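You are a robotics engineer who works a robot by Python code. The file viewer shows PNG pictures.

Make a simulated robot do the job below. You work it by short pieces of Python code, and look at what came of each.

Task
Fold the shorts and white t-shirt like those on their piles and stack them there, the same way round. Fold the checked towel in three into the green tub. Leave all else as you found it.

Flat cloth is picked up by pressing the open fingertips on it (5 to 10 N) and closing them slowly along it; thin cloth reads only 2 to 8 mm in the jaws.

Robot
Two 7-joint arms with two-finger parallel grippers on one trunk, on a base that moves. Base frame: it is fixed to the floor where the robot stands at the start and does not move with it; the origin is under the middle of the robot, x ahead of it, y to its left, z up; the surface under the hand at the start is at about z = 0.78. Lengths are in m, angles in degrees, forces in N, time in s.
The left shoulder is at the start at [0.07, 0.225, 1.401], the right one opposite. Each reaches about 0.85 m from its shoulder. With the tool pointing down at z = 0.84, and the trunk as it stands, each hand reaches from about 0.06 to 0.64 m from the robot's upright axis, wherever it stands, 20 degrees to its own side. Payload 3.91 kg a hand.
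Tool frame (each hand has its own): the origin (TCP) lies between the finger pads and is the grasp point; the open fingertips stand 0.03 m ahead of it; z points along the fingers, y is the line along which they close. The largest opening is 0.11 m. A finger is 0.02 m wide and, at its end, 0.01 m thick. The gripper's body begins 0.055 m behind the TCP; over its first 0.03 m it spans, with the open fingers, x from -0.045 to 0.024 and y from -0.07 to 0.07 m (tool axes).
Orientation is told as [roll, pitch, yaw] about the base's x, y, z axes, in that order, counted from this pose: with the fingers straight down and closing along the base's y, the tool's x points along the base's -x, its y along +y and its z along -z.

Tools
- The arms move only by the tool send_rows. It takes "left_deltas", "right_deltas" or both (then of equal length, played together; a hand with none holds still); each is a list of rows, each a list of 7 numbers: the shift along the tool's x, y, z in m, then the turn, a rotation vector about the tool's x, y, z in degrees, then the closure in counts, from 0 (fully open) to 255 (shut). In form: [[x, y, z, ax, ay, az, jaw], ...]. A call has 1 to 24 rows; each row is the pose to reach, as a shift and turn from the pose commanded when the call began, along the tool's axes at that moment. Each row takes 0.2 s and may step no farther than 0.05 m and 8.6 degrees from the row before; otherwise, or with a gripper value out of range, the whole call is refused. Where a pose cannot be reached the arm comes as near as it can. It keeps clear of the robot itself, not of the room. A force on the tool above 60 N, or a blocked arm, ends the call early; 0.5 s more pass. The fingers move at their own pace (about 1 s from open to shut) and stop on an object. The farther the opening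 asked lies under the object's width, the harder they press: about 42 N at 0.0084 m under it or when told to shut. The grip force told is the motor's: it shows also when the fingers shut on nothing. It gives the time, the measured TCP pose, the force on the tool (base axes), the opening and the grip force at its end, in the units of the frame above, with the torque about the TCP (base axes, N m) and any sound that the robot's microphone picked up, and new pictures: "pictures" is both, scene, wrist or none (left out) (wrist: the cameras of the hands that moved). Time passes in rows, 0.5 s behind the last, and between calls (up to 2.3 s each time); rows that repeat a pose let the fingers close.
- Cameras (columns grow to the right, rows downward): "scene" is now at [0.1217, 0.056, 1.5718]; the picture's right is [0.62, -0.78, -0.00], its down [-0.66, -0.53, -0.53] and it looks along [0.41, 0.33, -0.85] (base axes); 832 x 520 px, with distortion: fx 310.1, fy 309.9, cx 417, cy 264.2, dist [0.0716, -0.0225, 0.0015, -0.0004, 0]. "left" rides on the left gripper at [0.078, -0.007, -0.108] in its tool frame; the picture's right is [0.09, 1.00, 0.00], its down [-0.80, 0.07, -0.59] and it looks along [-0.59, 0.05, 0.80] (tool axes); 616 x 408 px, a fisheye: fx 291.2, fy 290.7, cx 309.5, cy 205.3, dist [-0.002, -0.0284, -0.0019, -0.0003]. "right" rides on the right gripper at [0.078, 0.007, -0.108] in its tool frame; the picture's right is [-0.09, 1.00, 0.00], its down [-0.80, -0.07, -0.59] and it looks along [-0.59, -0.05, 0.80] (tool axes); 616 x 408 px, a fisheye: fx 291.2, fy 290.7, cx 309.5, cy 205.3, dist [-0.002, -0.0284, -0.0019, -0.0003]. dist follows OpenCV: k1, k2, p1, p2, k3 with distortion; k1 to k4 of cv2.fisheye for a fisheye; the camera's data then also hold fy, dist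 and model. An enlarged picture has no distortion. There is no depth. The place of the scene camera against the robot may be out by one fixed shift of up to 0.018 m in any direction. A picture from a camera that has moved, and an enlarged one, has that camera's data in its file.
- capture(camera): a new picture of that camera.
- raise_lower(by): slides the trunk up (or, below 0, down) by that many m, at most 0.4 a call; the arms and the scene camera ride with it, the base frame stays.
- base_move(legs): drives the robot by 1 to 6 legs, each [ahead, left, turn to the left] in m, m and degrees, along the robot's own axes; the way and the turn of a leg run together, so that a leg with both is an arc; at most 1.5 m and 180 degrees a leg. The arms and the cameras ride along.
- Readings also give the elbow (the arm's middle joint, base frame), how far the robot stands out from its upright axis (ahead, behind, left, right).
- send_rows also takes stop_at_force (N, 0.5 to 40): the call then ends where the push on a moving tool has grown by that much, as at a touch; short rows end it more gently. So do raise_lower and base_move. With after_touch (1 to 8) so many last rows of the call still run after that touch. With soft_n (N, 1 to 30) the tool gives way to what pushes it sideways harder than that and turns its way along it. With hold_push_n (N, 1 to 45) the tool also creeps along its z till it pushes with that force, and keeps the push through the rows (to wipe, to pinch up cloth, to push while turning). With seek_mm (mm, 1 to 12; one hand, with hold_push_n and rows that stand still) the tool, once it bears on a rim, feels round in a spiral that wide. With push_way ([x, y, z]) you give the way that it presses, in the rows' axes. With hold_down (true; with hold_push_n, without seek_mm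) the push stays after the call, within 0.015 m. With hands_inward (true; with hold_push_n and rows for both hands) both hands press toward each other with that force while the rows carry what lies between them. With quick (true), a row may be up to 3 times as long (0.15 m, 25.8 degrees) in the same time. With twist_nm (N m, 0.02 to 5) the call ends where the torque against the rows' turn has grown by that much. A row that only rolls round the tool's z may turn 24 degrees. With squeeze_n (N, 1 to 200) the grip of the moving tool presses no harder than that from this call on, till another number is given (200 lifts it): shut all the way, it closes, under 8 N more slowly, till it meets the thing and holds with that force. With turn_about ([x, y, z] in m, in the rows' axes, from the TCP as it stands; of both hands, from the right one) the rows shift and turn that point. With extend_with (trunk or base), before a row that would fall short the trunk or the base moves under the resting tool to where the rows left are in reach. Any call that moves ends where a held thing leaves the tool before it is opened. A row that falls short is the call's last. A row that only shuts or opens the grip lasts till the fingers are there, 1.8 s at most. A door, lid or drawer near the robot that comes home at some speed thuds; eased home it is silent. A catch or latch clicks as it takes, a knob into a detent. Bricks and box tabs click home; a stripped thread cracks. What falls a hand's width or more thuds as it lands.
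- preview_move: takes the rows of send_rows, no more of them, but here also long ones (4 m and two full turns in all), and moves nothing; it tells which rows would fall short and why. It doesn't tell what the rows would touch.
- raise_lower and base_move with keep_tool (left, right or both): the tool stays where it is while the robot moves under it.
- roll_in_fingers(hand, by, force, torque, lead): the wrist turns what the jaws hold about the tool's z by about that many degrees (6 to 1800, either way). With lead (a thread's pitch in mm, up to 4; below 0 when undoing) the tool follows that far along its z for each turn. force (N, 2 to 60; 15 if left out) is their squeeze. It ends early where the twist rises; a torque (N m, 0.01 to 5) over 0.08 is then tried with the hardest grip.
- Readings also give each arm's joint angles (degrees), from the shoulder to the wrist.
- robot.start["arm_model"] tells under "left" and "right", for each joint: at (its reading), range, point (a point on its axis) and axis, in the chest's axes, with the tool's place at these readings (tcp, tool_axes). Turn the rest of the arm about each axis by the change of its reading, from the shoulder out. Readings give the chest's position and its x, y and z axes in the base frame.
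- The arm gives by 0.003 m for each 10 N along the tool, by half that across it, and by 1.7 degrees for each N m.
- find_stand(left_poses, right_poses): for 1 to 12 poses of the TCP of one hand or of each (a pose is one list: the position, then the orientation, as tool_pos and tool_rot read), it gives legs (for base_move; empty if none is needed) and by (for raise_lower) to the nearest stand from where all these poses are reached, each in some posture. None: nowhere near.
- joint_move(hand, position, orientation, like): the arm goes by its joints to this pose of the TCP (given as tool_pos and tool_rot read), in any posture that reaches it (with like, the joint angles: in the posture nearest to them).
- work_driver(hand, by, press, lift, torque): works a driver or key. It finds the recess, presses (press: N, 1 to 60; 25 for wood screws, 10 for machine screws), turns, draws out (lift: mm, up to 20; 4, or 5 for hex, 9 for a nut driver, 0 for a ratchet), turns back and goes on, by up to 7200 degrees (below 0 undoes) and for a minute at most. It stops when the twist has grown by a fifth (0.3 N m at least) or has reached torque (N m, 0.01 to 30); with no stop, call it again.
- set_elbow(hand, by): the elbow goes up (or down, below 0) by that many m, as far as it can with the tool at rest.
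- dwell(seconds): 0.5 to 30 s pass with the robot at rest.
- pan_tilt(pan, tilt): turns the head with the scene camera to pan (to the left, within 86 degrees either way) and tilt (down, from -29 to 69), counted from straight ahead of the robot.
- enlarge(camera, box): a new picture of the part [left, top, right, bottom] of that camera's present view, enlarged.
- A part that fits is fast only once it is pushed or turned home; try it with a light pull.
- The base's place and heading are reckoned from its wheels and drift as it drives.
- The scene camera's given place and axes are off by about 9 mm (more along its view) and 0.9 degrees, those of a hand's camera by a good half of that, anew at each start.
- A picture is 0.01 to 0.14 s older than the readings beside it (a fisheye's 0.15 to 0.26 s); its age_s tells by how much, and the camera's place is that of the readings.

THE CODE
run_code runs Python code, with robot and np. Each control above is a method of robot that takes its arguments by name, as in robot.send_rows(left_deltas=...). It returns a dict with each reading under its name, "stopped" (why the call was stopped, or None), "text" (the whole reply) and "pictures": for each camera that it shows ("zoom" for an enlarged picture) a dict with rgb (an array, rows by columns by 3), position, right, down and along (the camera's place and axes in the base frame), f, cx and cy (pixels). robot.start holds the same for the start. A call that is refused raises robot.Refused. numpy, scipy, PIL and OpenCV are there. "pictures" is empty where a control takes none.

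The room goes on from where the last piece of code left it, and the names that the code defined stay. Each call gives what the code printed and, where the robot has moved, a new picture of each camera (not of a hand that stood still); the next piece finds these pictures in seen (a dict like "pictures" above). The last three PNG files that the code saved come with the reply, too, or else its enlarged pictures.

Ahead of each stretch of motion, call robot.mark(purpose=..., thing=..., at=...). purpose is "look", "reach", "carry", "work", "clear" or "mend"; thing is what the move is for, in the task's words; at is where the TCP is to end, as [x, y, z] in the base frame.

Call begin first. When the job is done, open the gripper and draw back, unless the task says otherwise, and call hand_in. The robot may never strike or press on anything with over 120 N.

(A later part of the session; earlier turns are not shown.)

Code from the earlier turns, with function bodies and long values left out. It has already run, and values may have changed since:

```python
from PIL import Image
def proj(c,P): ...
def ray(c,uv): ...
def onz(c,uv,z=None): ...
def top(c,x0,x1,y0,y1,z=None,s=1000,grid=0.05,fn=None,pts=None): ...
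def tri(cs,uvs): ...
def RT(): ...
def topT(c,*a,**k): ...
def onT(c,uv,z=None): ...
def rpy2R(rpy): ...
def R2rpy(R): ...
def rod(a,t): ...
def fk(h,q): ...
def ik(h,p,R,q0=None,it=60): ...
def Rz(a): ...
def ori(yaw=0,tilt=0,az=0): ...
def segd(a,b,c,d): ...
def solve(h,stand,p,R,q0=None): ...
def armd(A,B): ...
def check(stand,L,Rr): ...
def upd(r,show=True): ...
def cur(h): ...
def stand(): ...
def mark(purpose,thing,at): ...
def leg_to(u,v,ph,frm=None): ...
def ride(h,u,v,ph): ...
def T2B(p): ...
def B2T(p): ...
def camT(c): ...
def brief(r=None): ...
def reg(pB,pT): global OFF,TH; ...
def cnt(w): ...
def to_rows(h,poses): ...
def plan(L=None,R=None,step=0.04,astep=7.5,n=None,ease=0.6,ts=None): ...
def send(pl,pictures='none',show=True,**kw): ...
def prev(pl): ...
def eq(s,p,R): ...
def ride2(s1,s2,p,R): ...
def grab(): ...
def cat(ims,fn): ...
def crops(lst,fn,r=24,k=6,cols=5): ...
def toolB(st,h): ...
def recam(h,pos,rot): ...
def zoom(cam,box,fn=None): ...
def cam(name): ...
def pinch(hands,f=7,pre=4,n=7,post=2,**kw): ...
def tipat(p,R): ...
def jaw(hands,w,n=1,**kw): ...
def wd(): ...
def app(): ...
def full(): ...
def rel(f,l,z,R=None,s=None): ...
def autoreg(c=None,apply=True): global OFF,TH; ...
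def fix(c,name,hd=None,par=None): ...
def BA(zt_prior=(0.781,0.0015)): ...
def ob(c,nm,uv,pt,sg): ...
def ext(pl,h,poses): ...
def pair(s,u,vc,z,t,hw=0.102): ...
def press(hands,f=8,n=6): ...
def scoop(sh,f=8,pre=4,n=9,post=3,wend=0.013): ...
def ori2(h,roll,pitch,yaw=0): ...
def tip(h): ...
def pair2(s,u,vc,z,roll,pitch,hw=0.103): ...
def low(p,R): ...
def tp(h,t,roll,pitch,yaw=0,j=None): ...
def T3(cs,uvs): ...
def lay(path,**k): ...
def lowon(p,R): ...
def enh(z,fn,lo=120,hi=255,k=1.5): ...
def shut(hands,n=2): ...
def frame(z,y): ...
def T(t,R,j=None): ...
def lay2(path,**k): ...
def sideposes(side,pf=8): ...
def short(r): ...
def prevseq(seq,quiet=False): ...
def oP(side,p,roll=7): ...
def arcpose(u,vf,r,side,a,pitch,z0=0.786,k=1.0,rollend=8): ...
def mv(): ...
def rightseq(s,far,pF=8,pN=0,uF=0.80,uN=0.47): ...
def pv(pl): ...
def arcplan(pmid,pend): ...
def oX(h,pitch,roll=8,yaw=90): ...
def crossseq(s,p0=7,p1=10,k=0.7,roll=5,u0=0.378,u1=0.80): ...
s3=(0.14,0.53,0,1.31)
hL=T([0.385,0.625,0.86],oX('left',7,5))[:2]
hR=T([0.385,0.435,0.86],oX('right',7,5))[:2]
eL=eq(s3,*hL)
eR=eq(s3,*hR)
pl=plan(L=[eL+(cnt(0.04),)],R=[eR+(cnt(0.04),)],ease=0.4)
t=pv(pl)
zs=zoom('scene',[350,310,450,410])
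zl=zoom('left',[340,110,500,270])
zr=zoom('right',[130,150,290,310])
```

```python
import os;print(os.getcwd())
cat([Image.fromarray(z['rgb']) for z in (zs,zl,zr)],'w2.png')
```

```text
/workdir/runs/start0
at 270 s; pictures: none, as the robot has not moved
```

View /workdir/runs/start0/w2.png

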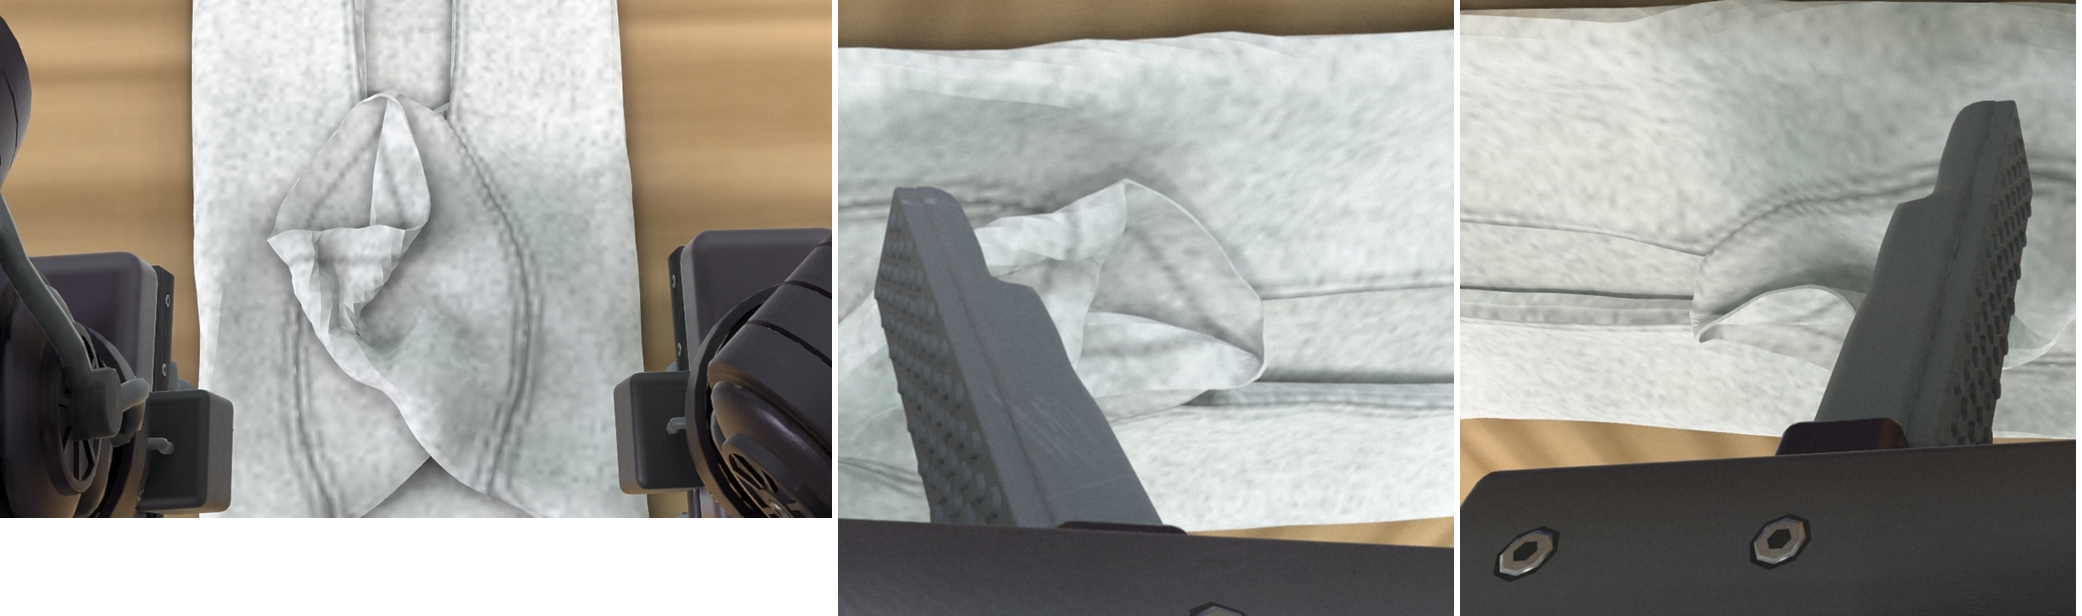

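```python
print(T3([zs,zl],[(268,236),(1127-838,180)]))
print(T3([zs,zl,zr],[(388,97),(1262-838,366),(1702-1460,341)]))
print(T3([zs,zr],[(428,195),(1820-1460,286)]))
print(T3([zs,zr],[(430,457),(0,0)]) if 0 else '')
print(onT(zs,(430,457),0.79).round(3))
```

```text
(array([0.499, 0.593, 0.799]), [0.0032, 0.0032])
(array([0.549, 0.544, 0.817]), [0.0052, 0.0021, 0.0038])
(array([0.508, 0.528, 0.809]), [0.0051, 0.0051])

[[0.412 0.529 0.79 ]]
at 270 s; pictures: none, as the robot has not moved
```

```python
Rs=oX('right',3,8);Ll=oX('left',7,5)
j=cnt(0.02)
pl=plan(R=[T([0.50,0.465,0.835],Rs,j),T([0.521,0.493,0.800],Rs),T([0.521,0.54,0.798],Rs),T([0.521,0.595,0.797],Rs),T([0.515,0.60,0.83],Rs),T([0.44,0.50,0.86],oX('right',7,5),cnt(0.038)),T([0.385,0.455,0.85],oX('right',7,5))],
        L=[T([0.38,0.66,0.86],Ll),T([0.375,0.68,0.86],Ll),T([0.375,0.69,0.86],Ll),T([0.375,0.69,0.86],Ll),T([0.375,0.69,0.86],Ll),T([0.375,0.665,0.86],Ll),T([0.375,0.63,0.85],Ll,cnt(0.038))],ts=[3,2,2,2,1.5,3,2.5],n=18)
t=pv(pl);print(t,len(pl['left']))
if t.startswith('every'):
    mark('work','white t-shirt',tipat([0.521,0.595,0.797],Rs))
    r=send(pl)
    zs=zoom('scene',[340,300,460,445],'s.png')
    I1=topT(cam('left'),0.30,0.60,0.38,0.68,z=0.785,s=2000);I2=topT(cam('right'),0.30,0.60,0.38,0.68,z=0.785,s=2000)
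    cat([I1,I2],'t.png')
```

```text
every row is in reach 20
  >> left joints allow a turn about the tool's z of: [270.0, -100.0]
  >> right joints allow a turn about the tool's z of: [260.0, -170.0]
  >> stops so far: 1
  L [0.371 0.633 0.88 ] dir [ 0.12 -0.09 -0.99] y [ 0.99 -0.    0.12] F [ 1.6  2.  -0.8] w 0.0378 gf 0.2 q [58, 43, -105, 132, -70, -49, 82]
  R [0.381 0.453 0.88 ] dir [ 0.12  0.09 -0.99] y [-0.99 -0.   -0.12] F [-0.5  0.9  1.9] w 0.0376 gf 0.2 q [-28, 26, -38, 132, -2, -86, -44]
  stand [ 0.146  0.528 -0.654  1.31 ] t 274.7
at 275 s; pictures: scene, right, left, s.png, t.png
```

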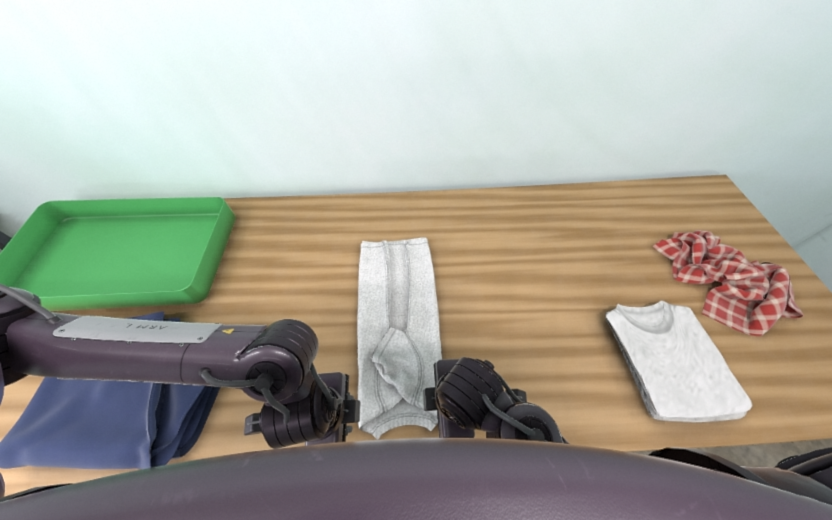

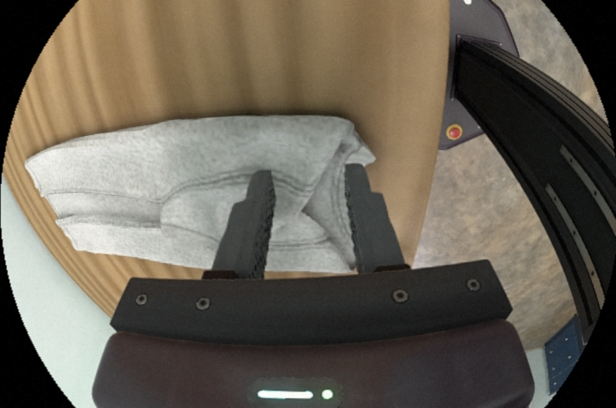

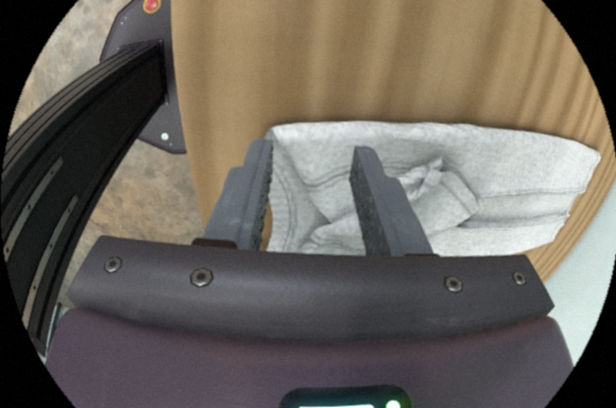

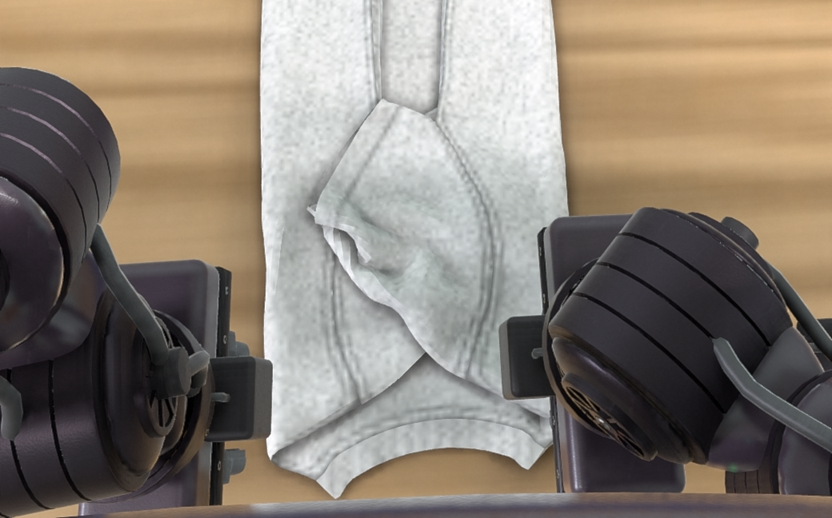

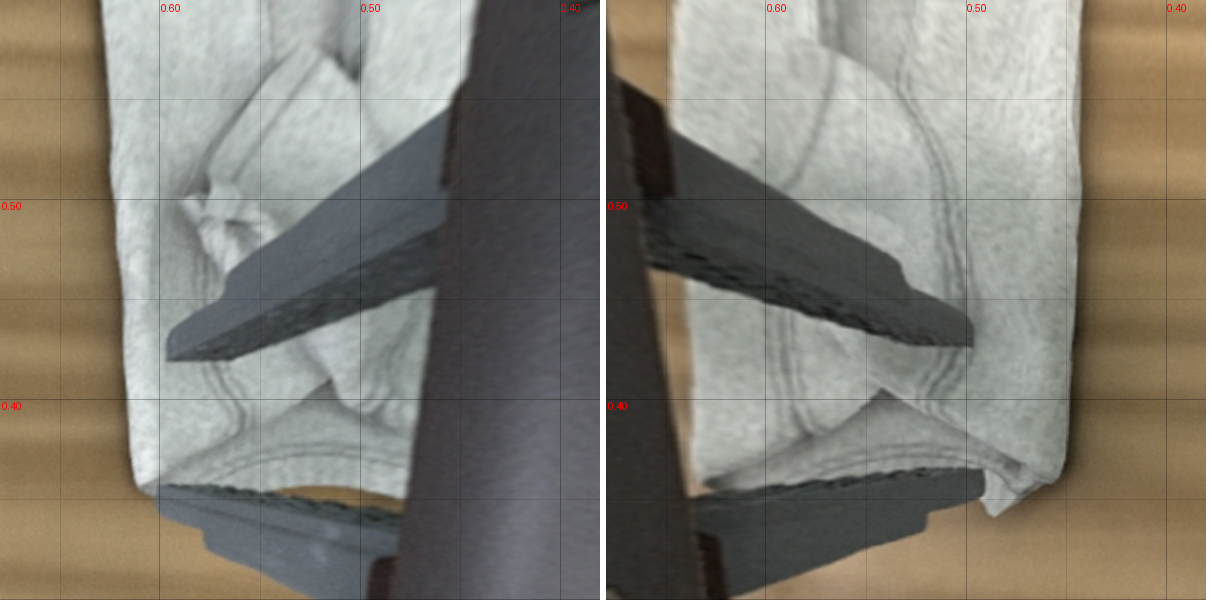

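```python
RL,RR=oX('left',7,4),oX('right',7,4)
tL=[0.363,0.606,0.792];tR=[0.368,0.457,0.792]
pl=plan(L=[T([0.364,0.609,0.815],RL),T(tL,RL)],R=[T([0.369,0.457,0.815],RR),T(tR,RR)],step=0.02)
t=pv(pl);print(t)
if t.startswith('every'):
    mark('reach','white t-shirt',tipat(tR,RR))
    r=send(pl)
    if not r['stopped']:
        zl=zoom('left',[150,30,470,242]);zr=zoom('right',[150,50,470,262]);cat([Image.fromarray(zl['rgb']),Image.fromarray(zr['rgb'])],'w.png')
```

```text
every row is in reach
  >> left joints allow a turn about the tool's z of: [280.0, -300.0]
  >> right joints allow a turn about the tool's z of: [180.0, -280.0]
  >> stops so far: 1
  L [0.36  0.608 0.821] dir [ 0.12 -0.07 -0.99] y [0.99 0.   0.12] F [ 1.5 -0.  -0.5] w 0.0378 gf 0.0 q [52, 36, -109, 121, -59, -54, 75]
  R [0.365 0.455 0.821] dir [ 0.12  0.07 -0.99] y [-0.99  0.   -0.12] F [-1.5 -0.3  2.5] w 0.0376 gf 0.0 q [-23, 32, -46, 123, 0, -77, -36]
  stand [ 0.146  0.528 -0.654  1.31 ] t 276.0
at 276 s; pictures: scene, right, left, w.png
```

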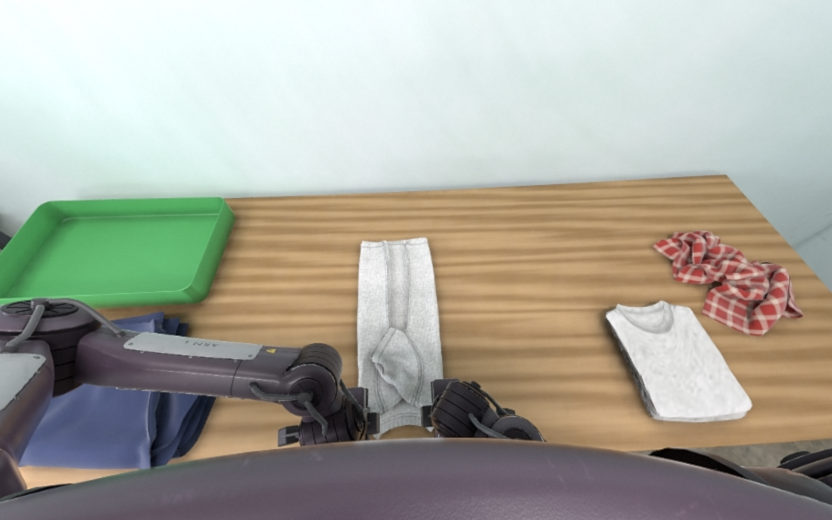

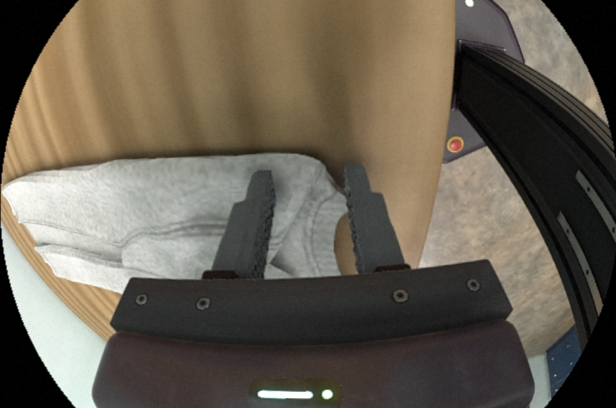

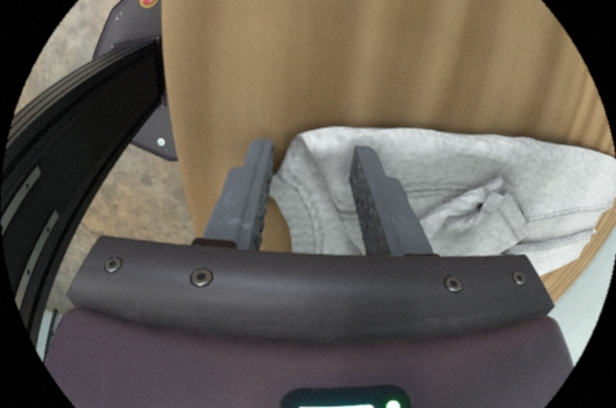

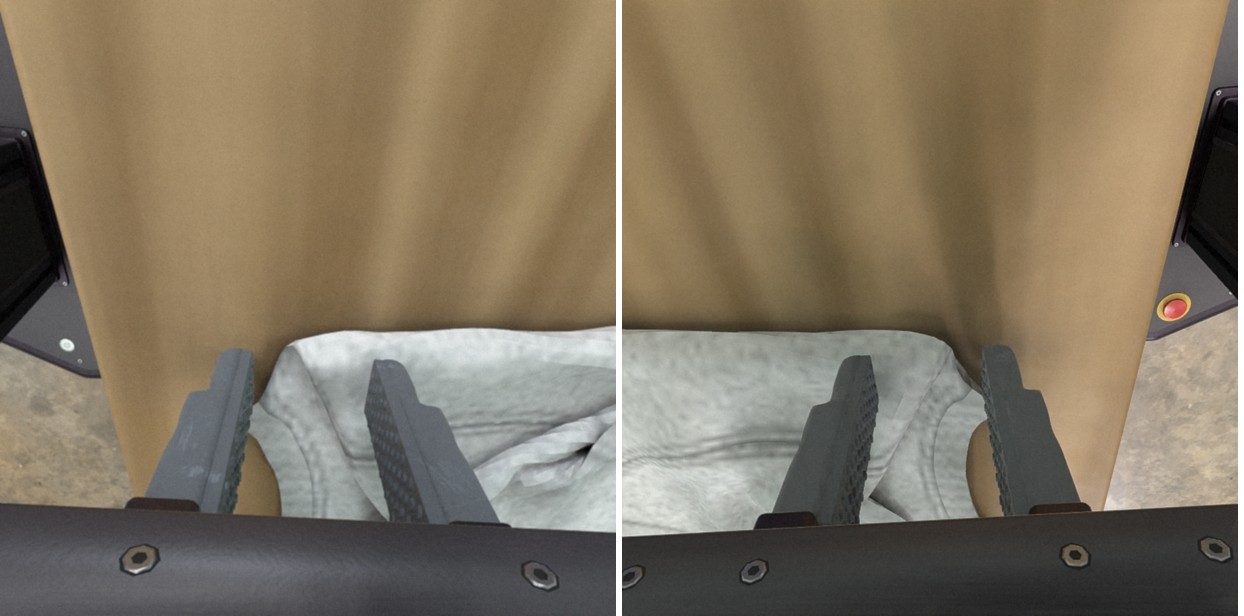

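```python
r=scoop({'left':[0.012,0,0],'right':[0.012,0,0]},f=8,pre=9,n=7)
print(tip('left').round(3),tip('right').round(3))
zl=zoom('left',[150,30,470,242]);zr=zoom('right',[150,50,470,262]);cat([Image.fromarray(zl['rgb']),Image.fromarray(zr['rgb'])],'w.png')
def crossplan(k=0.72,p1=8,amax=168):
    L=[];R=[];a0=tip('left');b0=tip('right')
    for a in [18,45,70,95,120,145,amax]:
        f=(1-np.cos(np.radians(a)))/2;h=np.sin(np.radians(a));p=np.interp(a,[0,180],[7,p1])
        L.append(T([a0[0]+(0.803-a0[0])*f,a0[1]+(0.615-a0[1])*f,0.786+0.008*f+k*0.213*h],oX('left',p,4)))
        R.append(T([b0[0]+(0.809-b0[0])*f,b0[1]+(0.466-b0[1])*f,0.786+0.008*f+k*0.213*h],oX('right',p,4)))
    return plan(L=L,R=R,step=0.035)
for p1 in (0,5,10): print(p1,pv(crossplan(p1=p1,amax=178)))
```

```text
>> left joints allow a turn about the tool's z of: [270.0, -300.0]
  >> right joints allow a turn about the tool's z of: [170.0, -270.0]
  >> stops so far: 1
  L [0.373 0.607 0.813] dir [ 0.13 -0.07 -0.99] y [0.99 0.   0.13] F [0.6 1.3 8.2] w 0.0032 gf 41.8 q [52, 36, -109, 119, -56, -53, 71]
  R [0.379 0.456 0.814] dir [ 0.13  0.07 -0.99] y [-0.99  0.01 -0.13] F [-1.3 -1.7  7.5] w 0.0036 gf 42.1 q [-23, 29, -43, 120, -2, -77, -38]
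  stand [ 0.146  0.528 -0.654  1.31 ] t 280.5
[0.377 0.605 0.784] [0.383 0.458 0.784]
0 left hand would fall short: row 17 (row 17: joint 4 at its end (1 is at the shoulder); short by 0.007 m and 0.0 degrees; the last pose is in reach with the trunk moved by
5 every row is in reach
10 every row is in reach
at 281 s; pictures: scene, right, left, w.png
```

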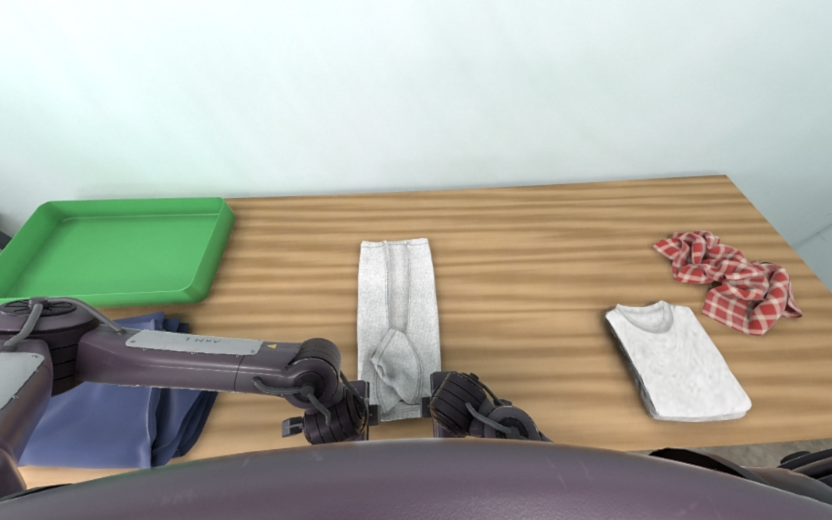

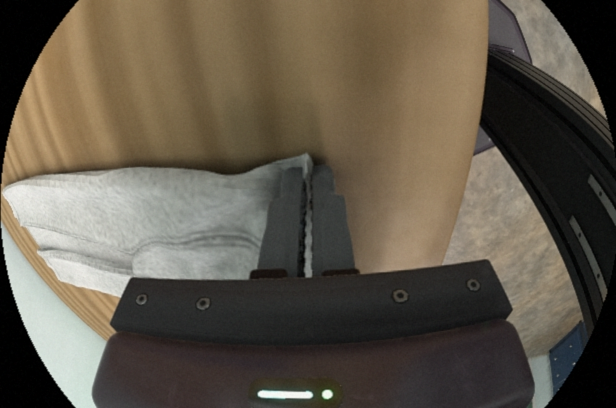

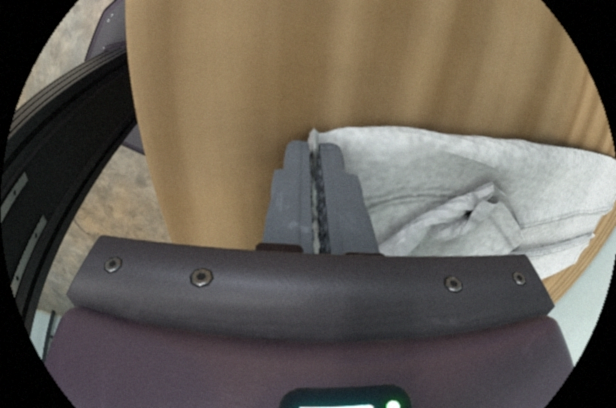

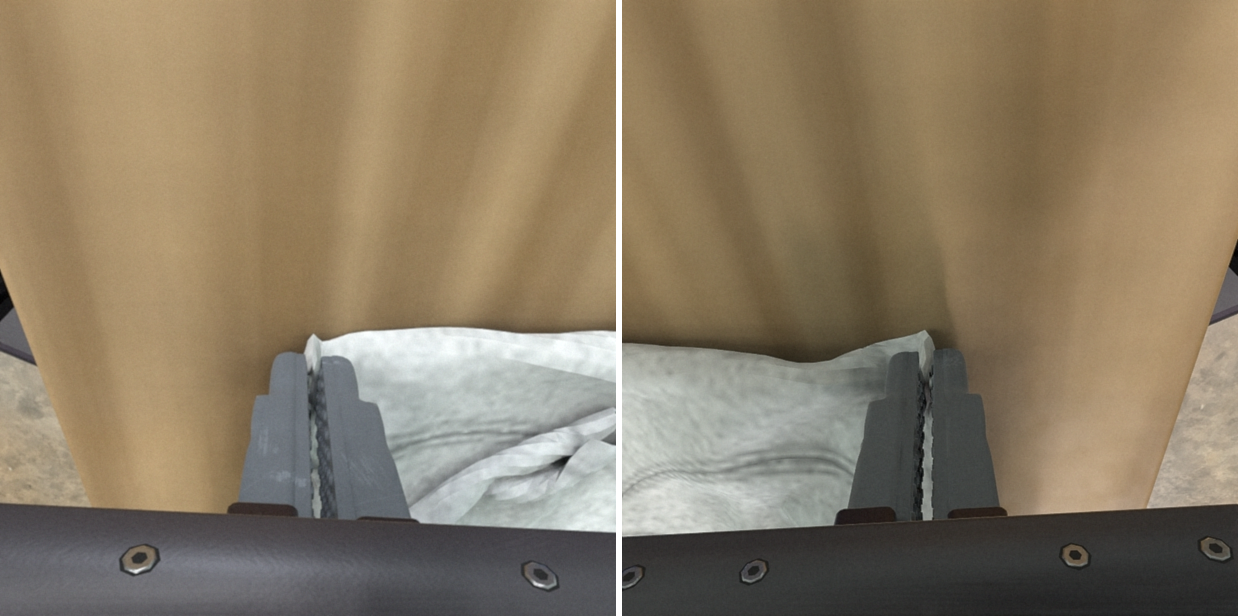

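```python
pl=crossplan(k=0.75,p1=11,amax=172)
t=pv(pl);print(t)
if t.startswith('every'):
    mark('work','white t-shirt',pl['right'][-1][0])
    r=send(pl)
    print(tip('left').round(3),tip('right').round(3))
    c=cam('scene');I0=topT(c,0.5,0.90,0.38,0.70,z=0.79,s=1600)
    I1=topT(cam('left'),0.55,0.88,0.40,0.68,z=0.787,s=1940);I2=topT(cam('right'),0.55,0.88,0.40,0.68,z=0.787,s=1940)
    cat([I0,I1,I2],'t.png')
```

```text
every row is in reach
  >> left joints allow a turn about the tool's z of: [240.0, -270.0]
  >> right joints allow a turn about the tool's z of: [30.0, -160.0]
  >> stops so far: 1
  L [0.796 0.618 0.84 ] dir [ 0.18 -0.07 -0.98] y [0.98 0.   0.18] F [ 1.2 -0.9 -1. ] w 0.003 gf 42.3 q [74, 3, -112, 33, -53, 6, 37]
  R [0.8   0.466 0.842] dir [ 0.18  0.07 -0.98] y [-0.98 -0.01 -0.18] F [-0.4 -0.2  1.3] w 0.0034 gf 41.7 q [40, -9, -13, 42, -6, -72, -70]
  stand [ 0.146  0.528 -0.654  1.309] t 285.1
[0.801 0.616 0.811] [0.806 0.468 0.813]
at 285 s; pictures: scene, right, left, t.png
```

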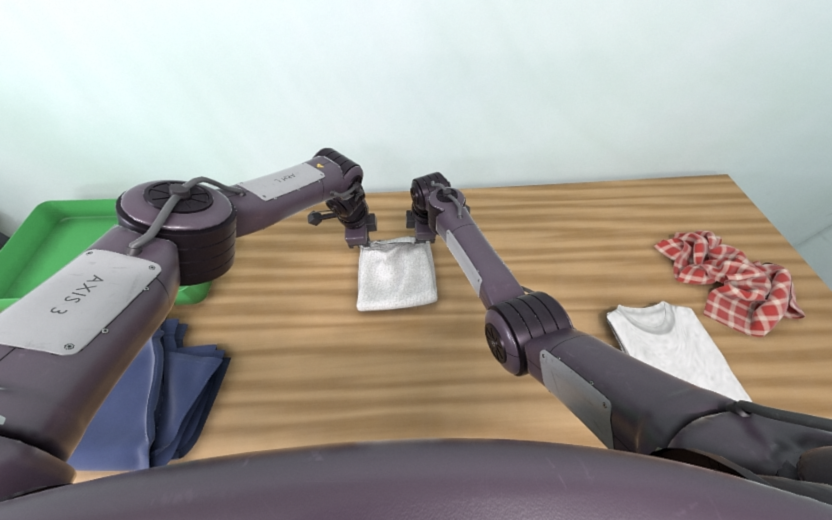

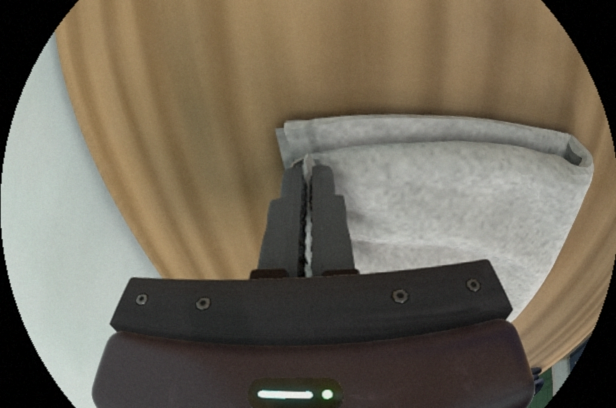

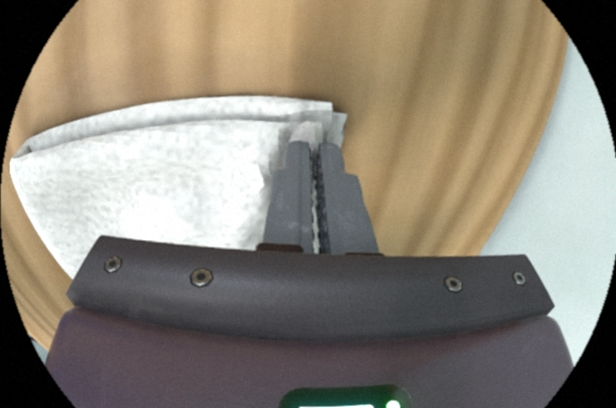

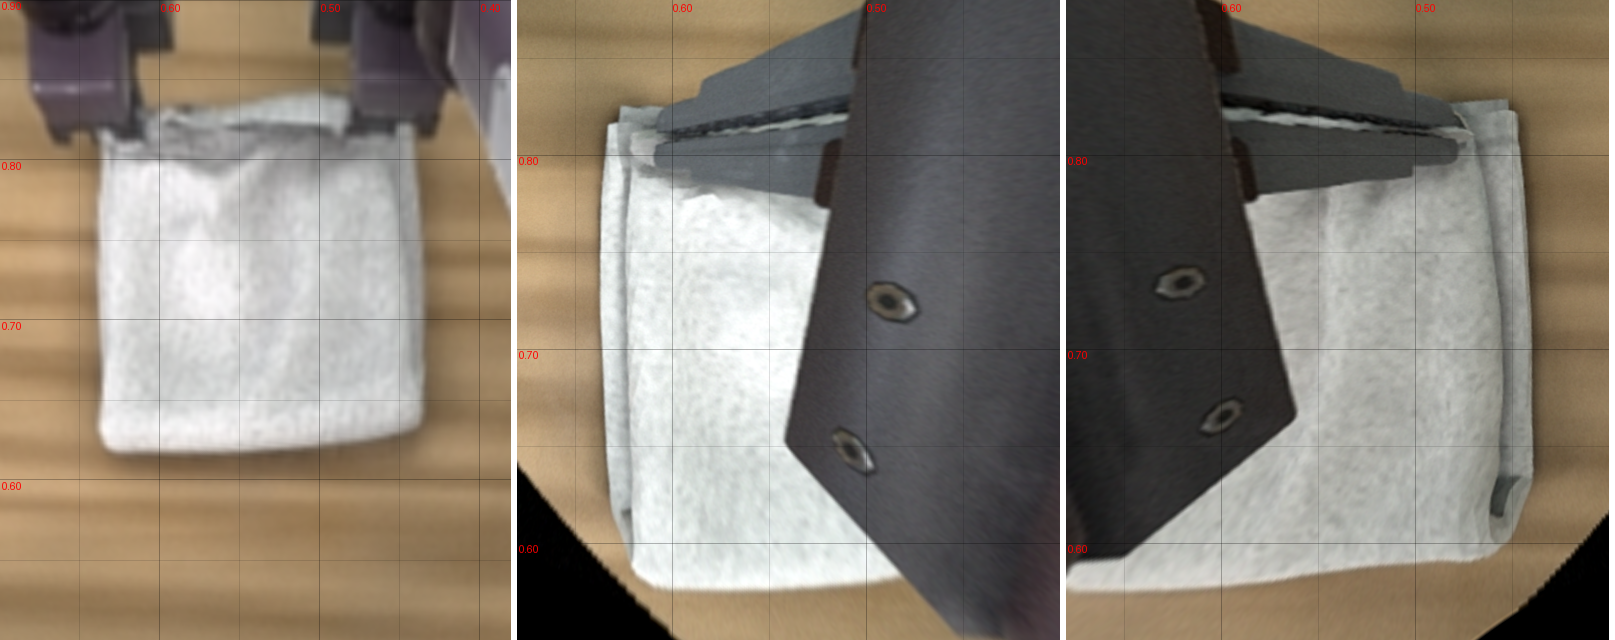

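```python
RL,RR=oX('left',12,4),oX('right',12,4)
pl1=plan(L=[T([0.804,0.616,0.798],RL)],R=[T([0.810,0.467,0.798],RR)],n=2)
j=cnt(0.022)
RL2,RR2=oX('left',19,4),oX('right',19,4)
way=dict(L=[T([0.822,0.612,0.797],oX('left',15,4),j),T([0.853,0.608,0.797],RL2,j),T([0.856,0.625,0.84],RL2,j)],R=[T([0.828,0.47,0.797],oX('right',15,4),j),T([0.858,0.474,0.797],RR2,j),T([0.860,0.457,0.84],RR2,j)])
pl2=plan(**way,step=0.018)
t=pv({h:pl1[h]+pl2[h] for h in pl1});print(t)
if t.startswith('every'):
    r=send(pl1,show=False)
    mark('clear','white t-shirt',pl2['right'][-1][0])
    jaw(['left','right'],0.022)
    r=send(plan(**way,step=0.018))
    c=cam('scene');I0=topT(c,0.5,0.90,0.38,0.70,z=0.795,s=1600)
    I1=topT(cam('left'),0.55,0.88,0.40,0.68,z=0.793,s=1940);I2=topT(cam('right'),0.55,0.88,0.40,0.68,z=0.793,s=1940)
    cat([I0,I1,I2],'t.png');zs=zoom('scene',[335,225,465,320],'s.png')
```

```text
right hand would fall short: row 5 (row 5: the arm is stretched; short by 0.004 m and 0.0 degrees; another posture of the arm reaches the last pose; with extend_with the
at 285 s; pictures: scene
```

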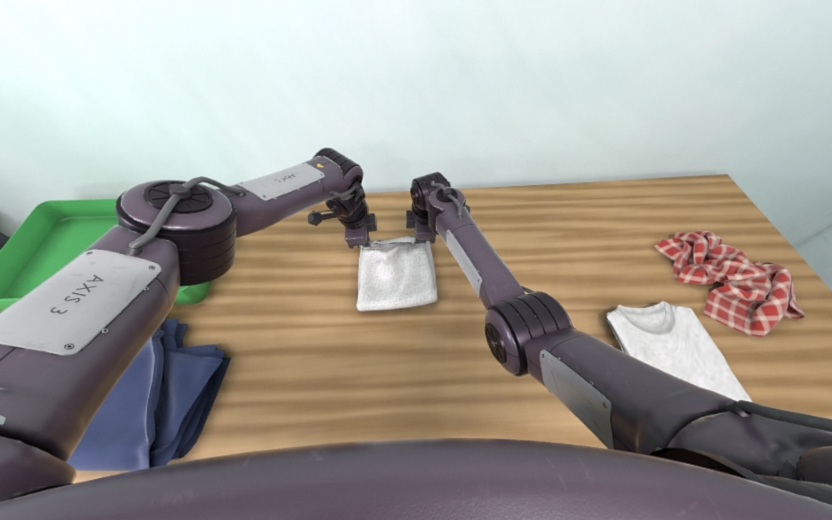

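```python
RL2,RR2=oX('left',21,4),oX('right',21,4)
way=dict(L=[T([0.822,0.612,0.799],oX('left',16,4),j),T([0.853,0.608,0.799],RL2,j),T([0.856,0.625,0.84],RL2,j)],R=[T([0.828,0.47,0.799],oX('right',16,4),j),T([0.857,0.474,0.799],RR2,j),T([0.858,0.457,0.84],RR2,j)])
pl2=plan(**way,step=0.018)
t=pv({h:pl1[h]+pl2[h] for h in pl1});print(t)
if t.startswith('every'):
    r=send(pl1,show=False)
    mark('clear','white t-shirt',pl2['right'][-1][0])
    jaw(['left','right'],0.022)
    r=send(plan(**way,step=0.018))
    c=cam('scene');I0=topT(c,0.5,0.90,0.38,0.70,z=0.795,s=1600)
    I1=topT(cam('left'),0.55,0.88,0.40,0.68,z=0.793,s=1940);I2=topT(cam('right'),0.55,0.88,0.40,0.68,z=0.793,s=1940)
    cat([I0,I1,I2],'t.png');zs=zoom('scene',[335,225,465,320],'s.png')
```

```text
every row is in reach
  >> left joints allow a turn about the tool's z of: [230.0, -270.0]
  >> right joints allow a turn about the tool's z of: [40.0, -230.0]
  >> stops so far: 1
  L [0.845 0.627 0.869] dir [ 0.36 -0.07 -0.93] y [0.93 0.   0.36] F [ 0.2  1.  -2.5] w 0.022 gf 0.1 q [76, 6, -110, 35, -46, 0, 35]
  R [0.847 0.456 0.869] dir [ 0.36  0.08 -0.93] y [-0.93 -0.   -0.36] F [-0.  -0.3 -0.3] w 0.0224 gf 0.1 q [43, -8, -14, 41, -6, -63, -69]
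  stand [ 0.146  0.528 -0.654  1.309] t 293.2
at 293 s; pictures: scene, right, left, t.png, s.png
```

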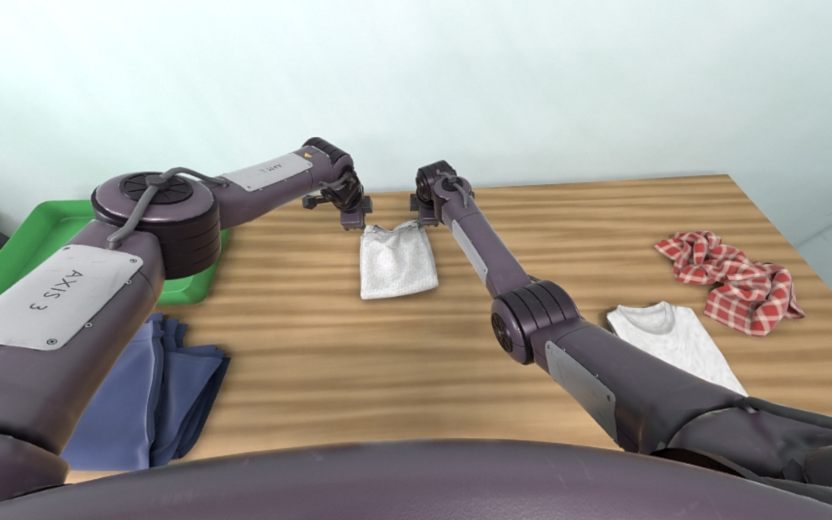

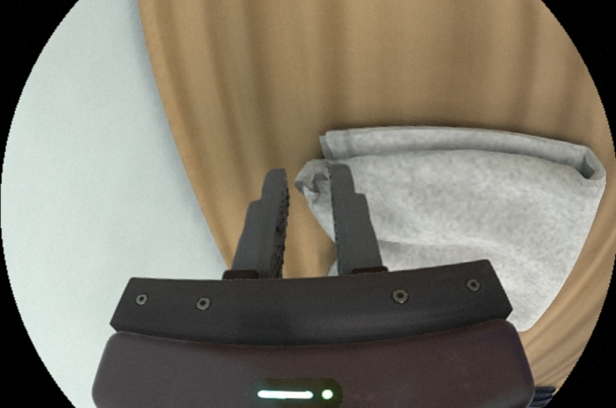

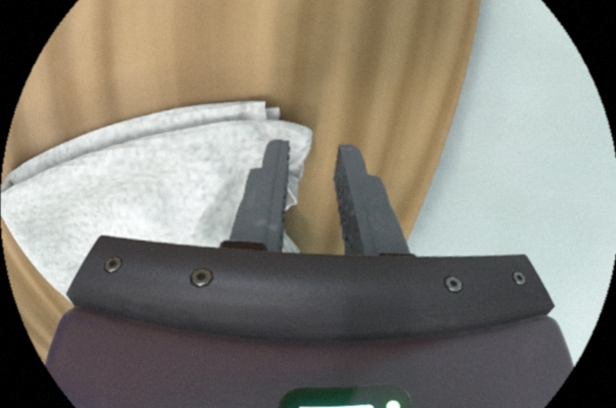

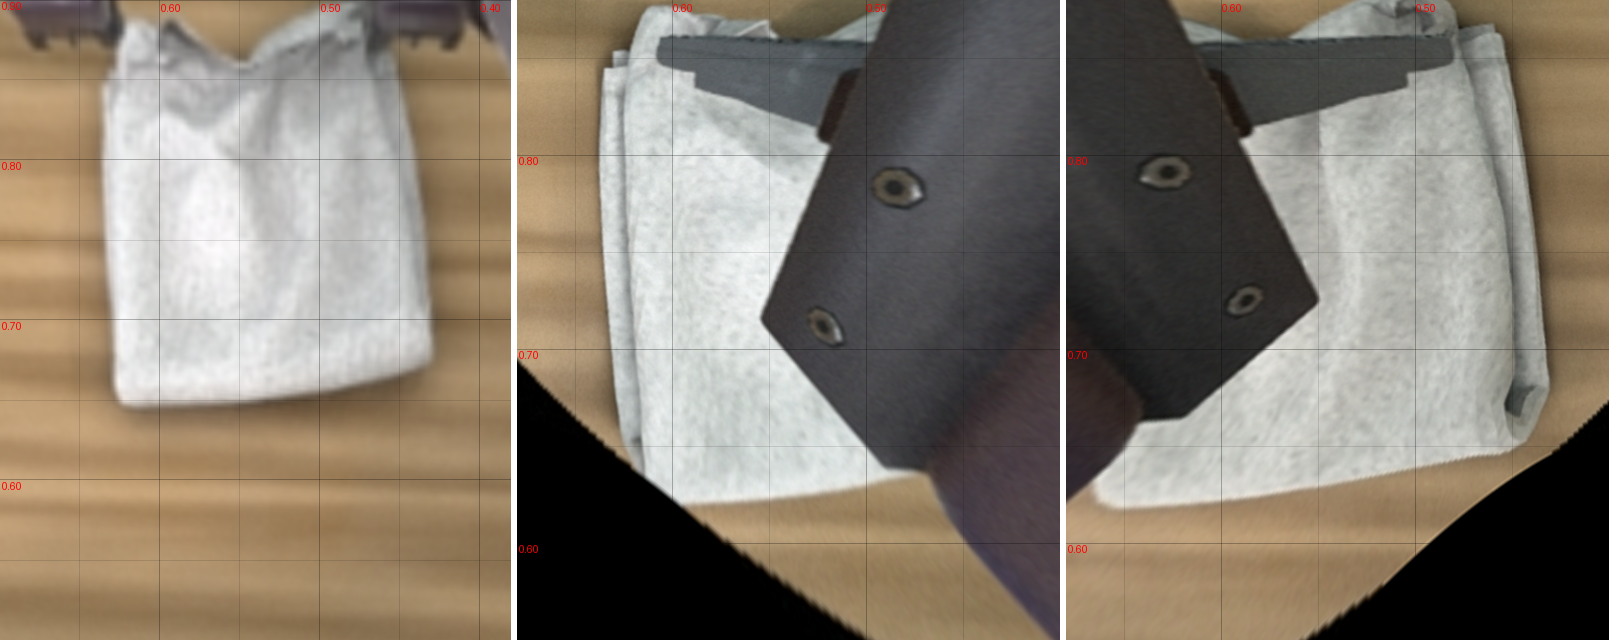

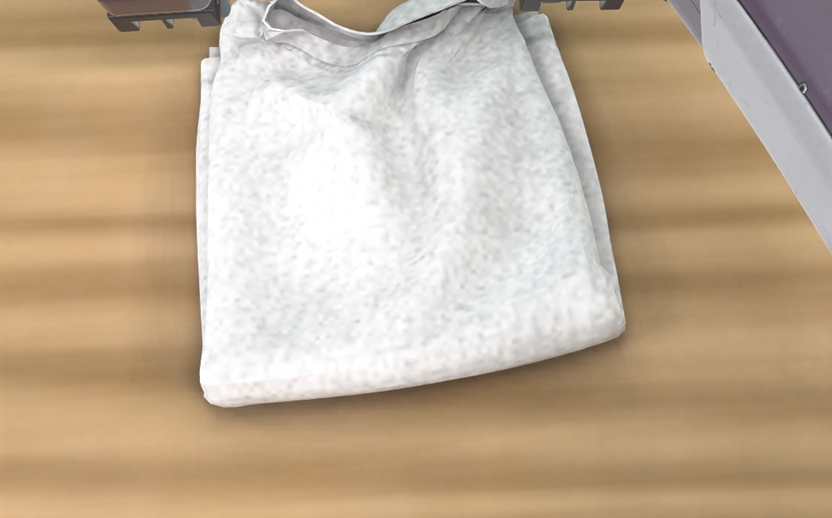

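```python
zs=zoom('scene',[345,205,455,305]);zl=zoom('left',[170,70,400,300]);zr=zoom('right',[220,90,450,320])
cat([Image.fromarray(z['rgb']) for z in (zs,zl,zr)],'w3.png')
```

```text
at 293 s; pictures: none, as the robot has not moved
```

View /workdir/runs/start0/w3.png

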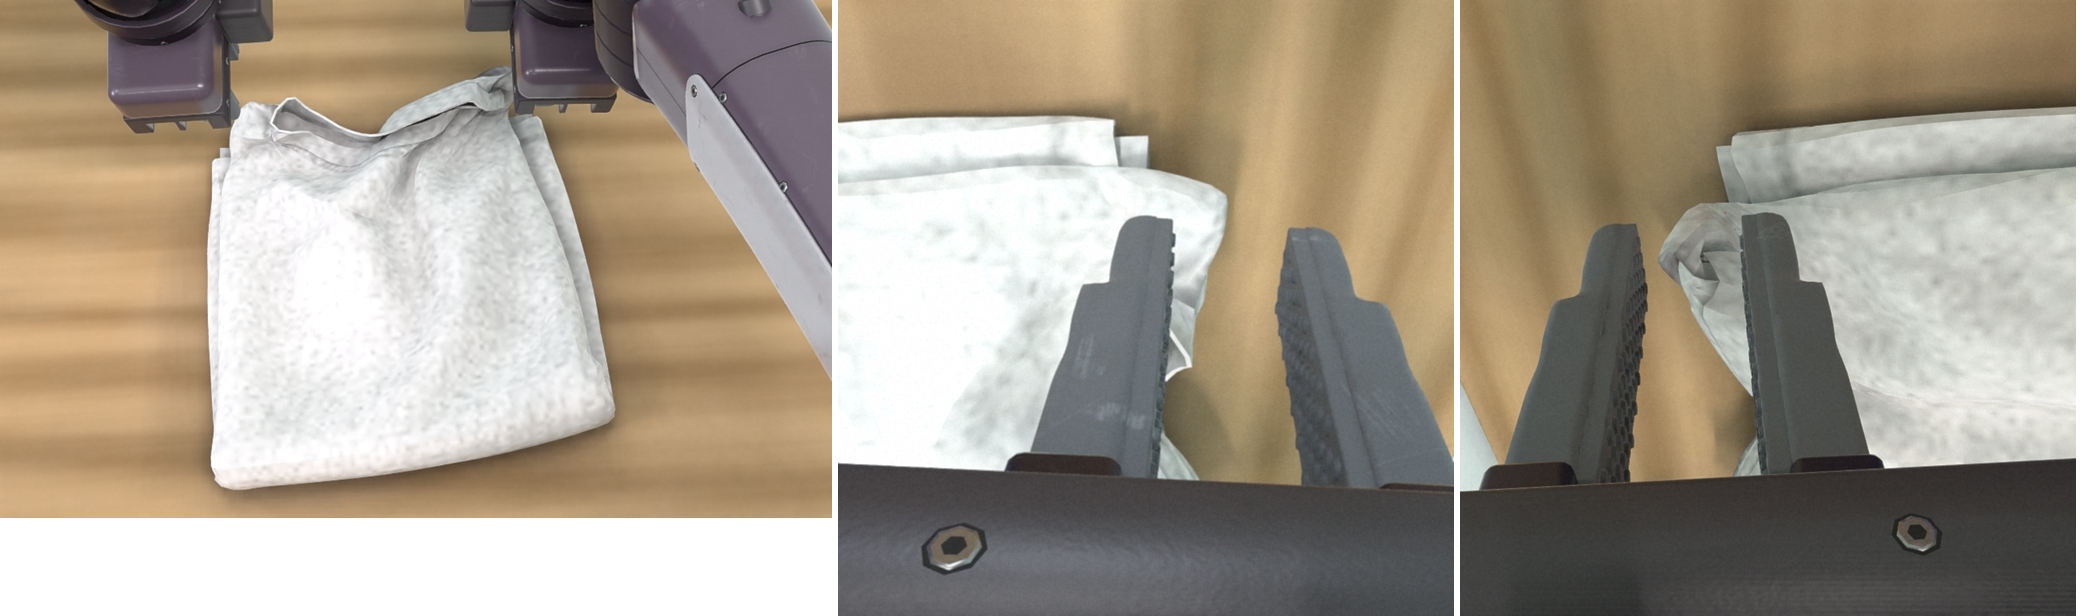

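```python
print('L collar tip',T3([zs,zl],[(290,97),(1190-838,368)]))
print('L shoulder',T3([zs,zl],[(243,103),(1226-838,195)]))
print('R tip',T3([zs,zr],[(503,68),(1660-1460,258)]))
print('hem L',T3([zs,zl],[(221,149),(1148-838,138)]),T3([zs,zl],[(213,160),(1114-838,120)]))
print('hem R',T3([zs,zr],[(540,118),(1733-1460,135)]))
zl2=zoom('left',[0,0,616,408],'l.png');zr2=zoom('right',[400,80,616,300],'r.png')
z4=zoom('scene',[372,212,432,250],'s.png')
```

```text
L collar tip (array([0.854, 0.587, 0.835]), [0.0006, 0.0006])
L shoulder (array([0.873, 0.618, 0.808]), [0.0023, 0.0023])
R tip (array([0.87 , 0.473, 0.832]), [0.0003, 0.0003])
hem L (array([0.854, 0.63 , 0.795]), [0.0002, 0.0002]) (array([0.846, 0.634, 0.795]), [0.0008, 0.0008])
hem R (array([0.86 , 0.453, 0.8  ]), [0.0008, 0.0008])
at 293 s; pictures: l.png, r.png, s.png
```

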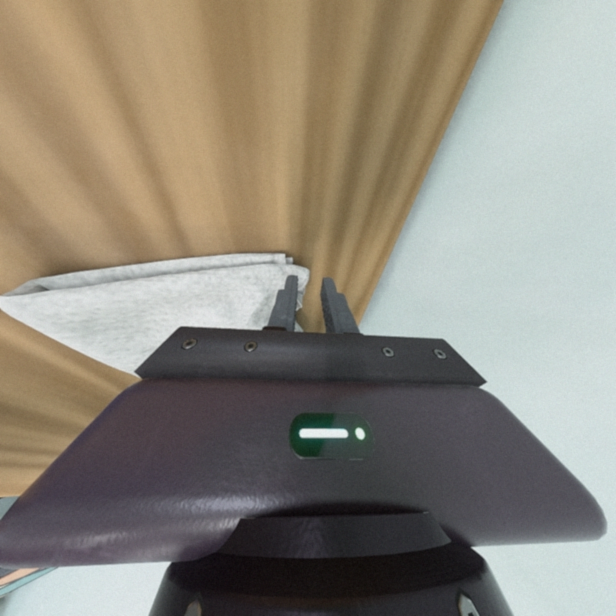

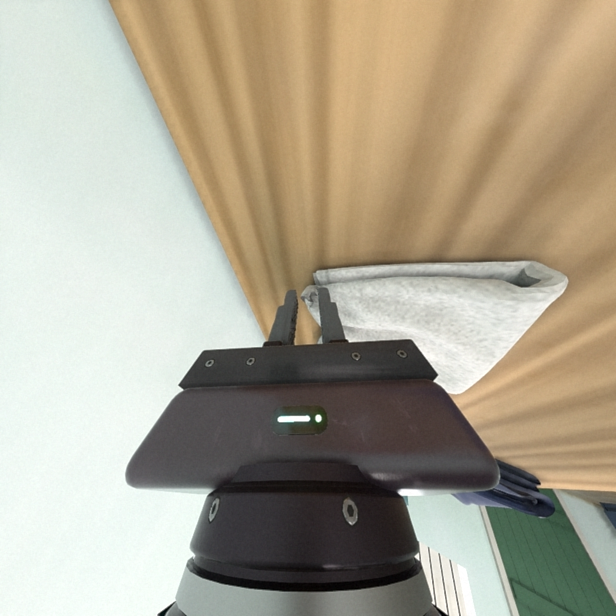

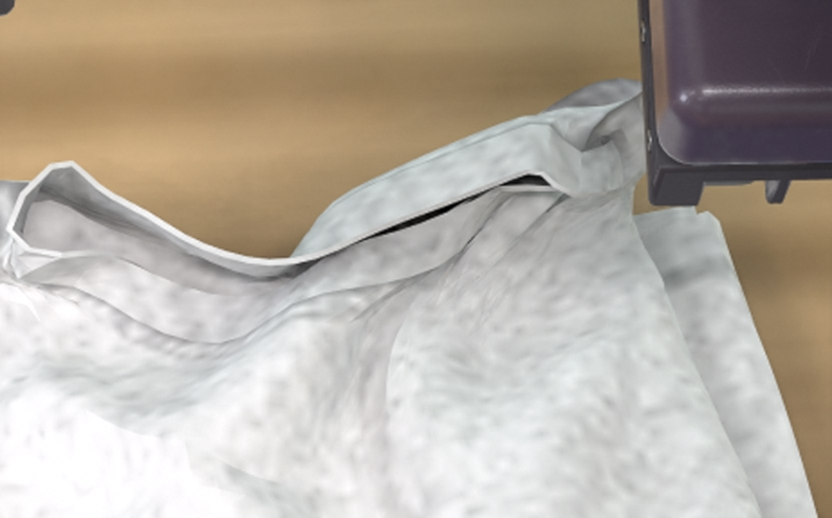

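```python
def colplan(p0,p1,roll,uend=0.922):
    L=[];R=[]
    for u,z,p in [(0.82,0.85,p0),(0.815,0.829,p0),(0.865,0.826,(p0+p1)/2),(0.895,0.817,p1),(uend,0.809,p1),(uend-0.005,0.85,p1)]:
        L.append(T([u,0.594,z],oX('left',p,roll),j));R.append(T([u+0.004,0.484,z],oX('right',p,roll),j))
    return plan(L=L,R=R,step=0.02,ease=0.3)
for p0,p1,roll in [(21,30,10),(21,34,12),(23,38,12)]:
    print(p0,p1,roll,pv(colplan(p0,p1,roll)))
```

```text
21 30 10 left hand would fall short: row 8, 9, 10 (row 8: joint 3 at its end (1 is at the shoulder); short by 0.016 m and 0.0 degrees; another posture of the arm reaches the last 
21 34 12 left hand would fall short: row 8, 9, 10 (row 8: joint 3 at its end (1 is at the shoulder); short by 0.007 m and 0.0 degrees; another posture of the arm reaches the last 
23 38 12 left hand would fall short: row 9 (row 9: joint 3 at its end (1 is at the shoulder); short by 0.006 m and 0.0 degrees; another posture of the arm reaches the last pose; w
at 293 s; pictures: scene
```

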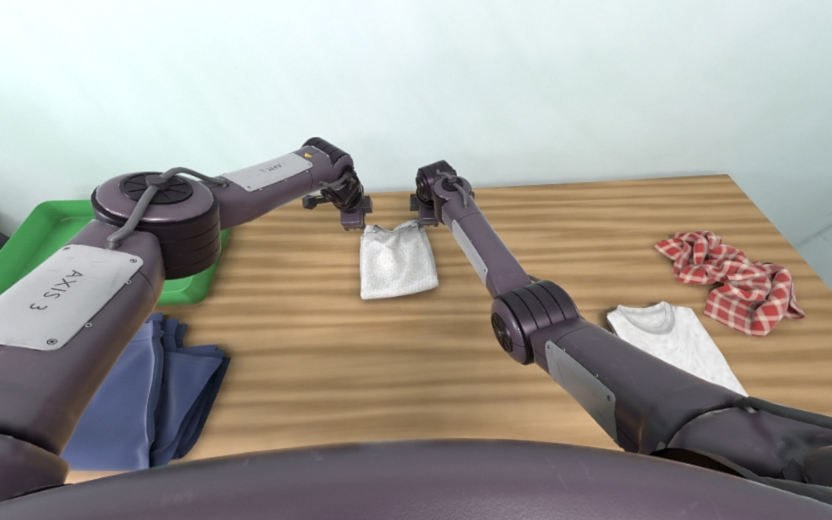

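```python
RL,RR=oX('left',18,5),oX('right',18,5)
pl=plan(L=[T([0.79,0.63,0.86],RL),T([0.66,0.63,0.86],RL,cnt(0.058))],R=[T([0.79,0.445,0.86],RR),T([0.675,0.435,0.86],RR,cnt(0.058))])
t=pv(pl);print(t)
if t.startswith('every'):
    mark('reach','white t-shirt',pl['right'][-1][0])
    r=send(pl)
    cl,cr=cam('left'),cam('right')
    I1=topT(cl,0.58,0.90,0.40,0.68,z=0.80,s=1940);I2=topT(cr,0.58,0.90,0.40,0.68,z=0.80,s=1940)
    c=cam('scene');I0=topT(c,0.28,0.64,-0.22,0.10,z=0.809,s=1720)
    cat([I1,I2,I0],'t.png')
    zl=zoom('left',[170,60,470,260]);zr=zoom('right',[150,60,450,260]);cat([Image.fromarray(zl['rgb']),Image.fromarray(zr['rgb'])],'w.png')
```

```text
every row is in reach
  >> left joints allow a turn about the tool's z of: [250.0, -300.0]
  >> right joints allow a turn about the tool's z of: [110.0, -250.0]
  >> stops so far: 1
  L [0.65  0.633 0.888] dir [ 0.31 -0.09 -0.95] y [0.95 0.   0.31] F [ 1.8  2.4 -2.2] w 0.0574 gf 0.0 q [79, 35, -109, 97, -52, -25, 57]
  R [0.665 0.432 0.888] dir [ 0.31  0.09 -0.95] y [-0.95  0.   -0.31] F [-0.4 -0.4  0.7] w 0.058 gf 0.2 q [5, -1, -16, 97, -7, -83, -68]
  stand [ 0.146  0.528 -0.654  1.31 ] t 295.6
at 296 s; pictures: scene, right, left, t.png, w.png
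```

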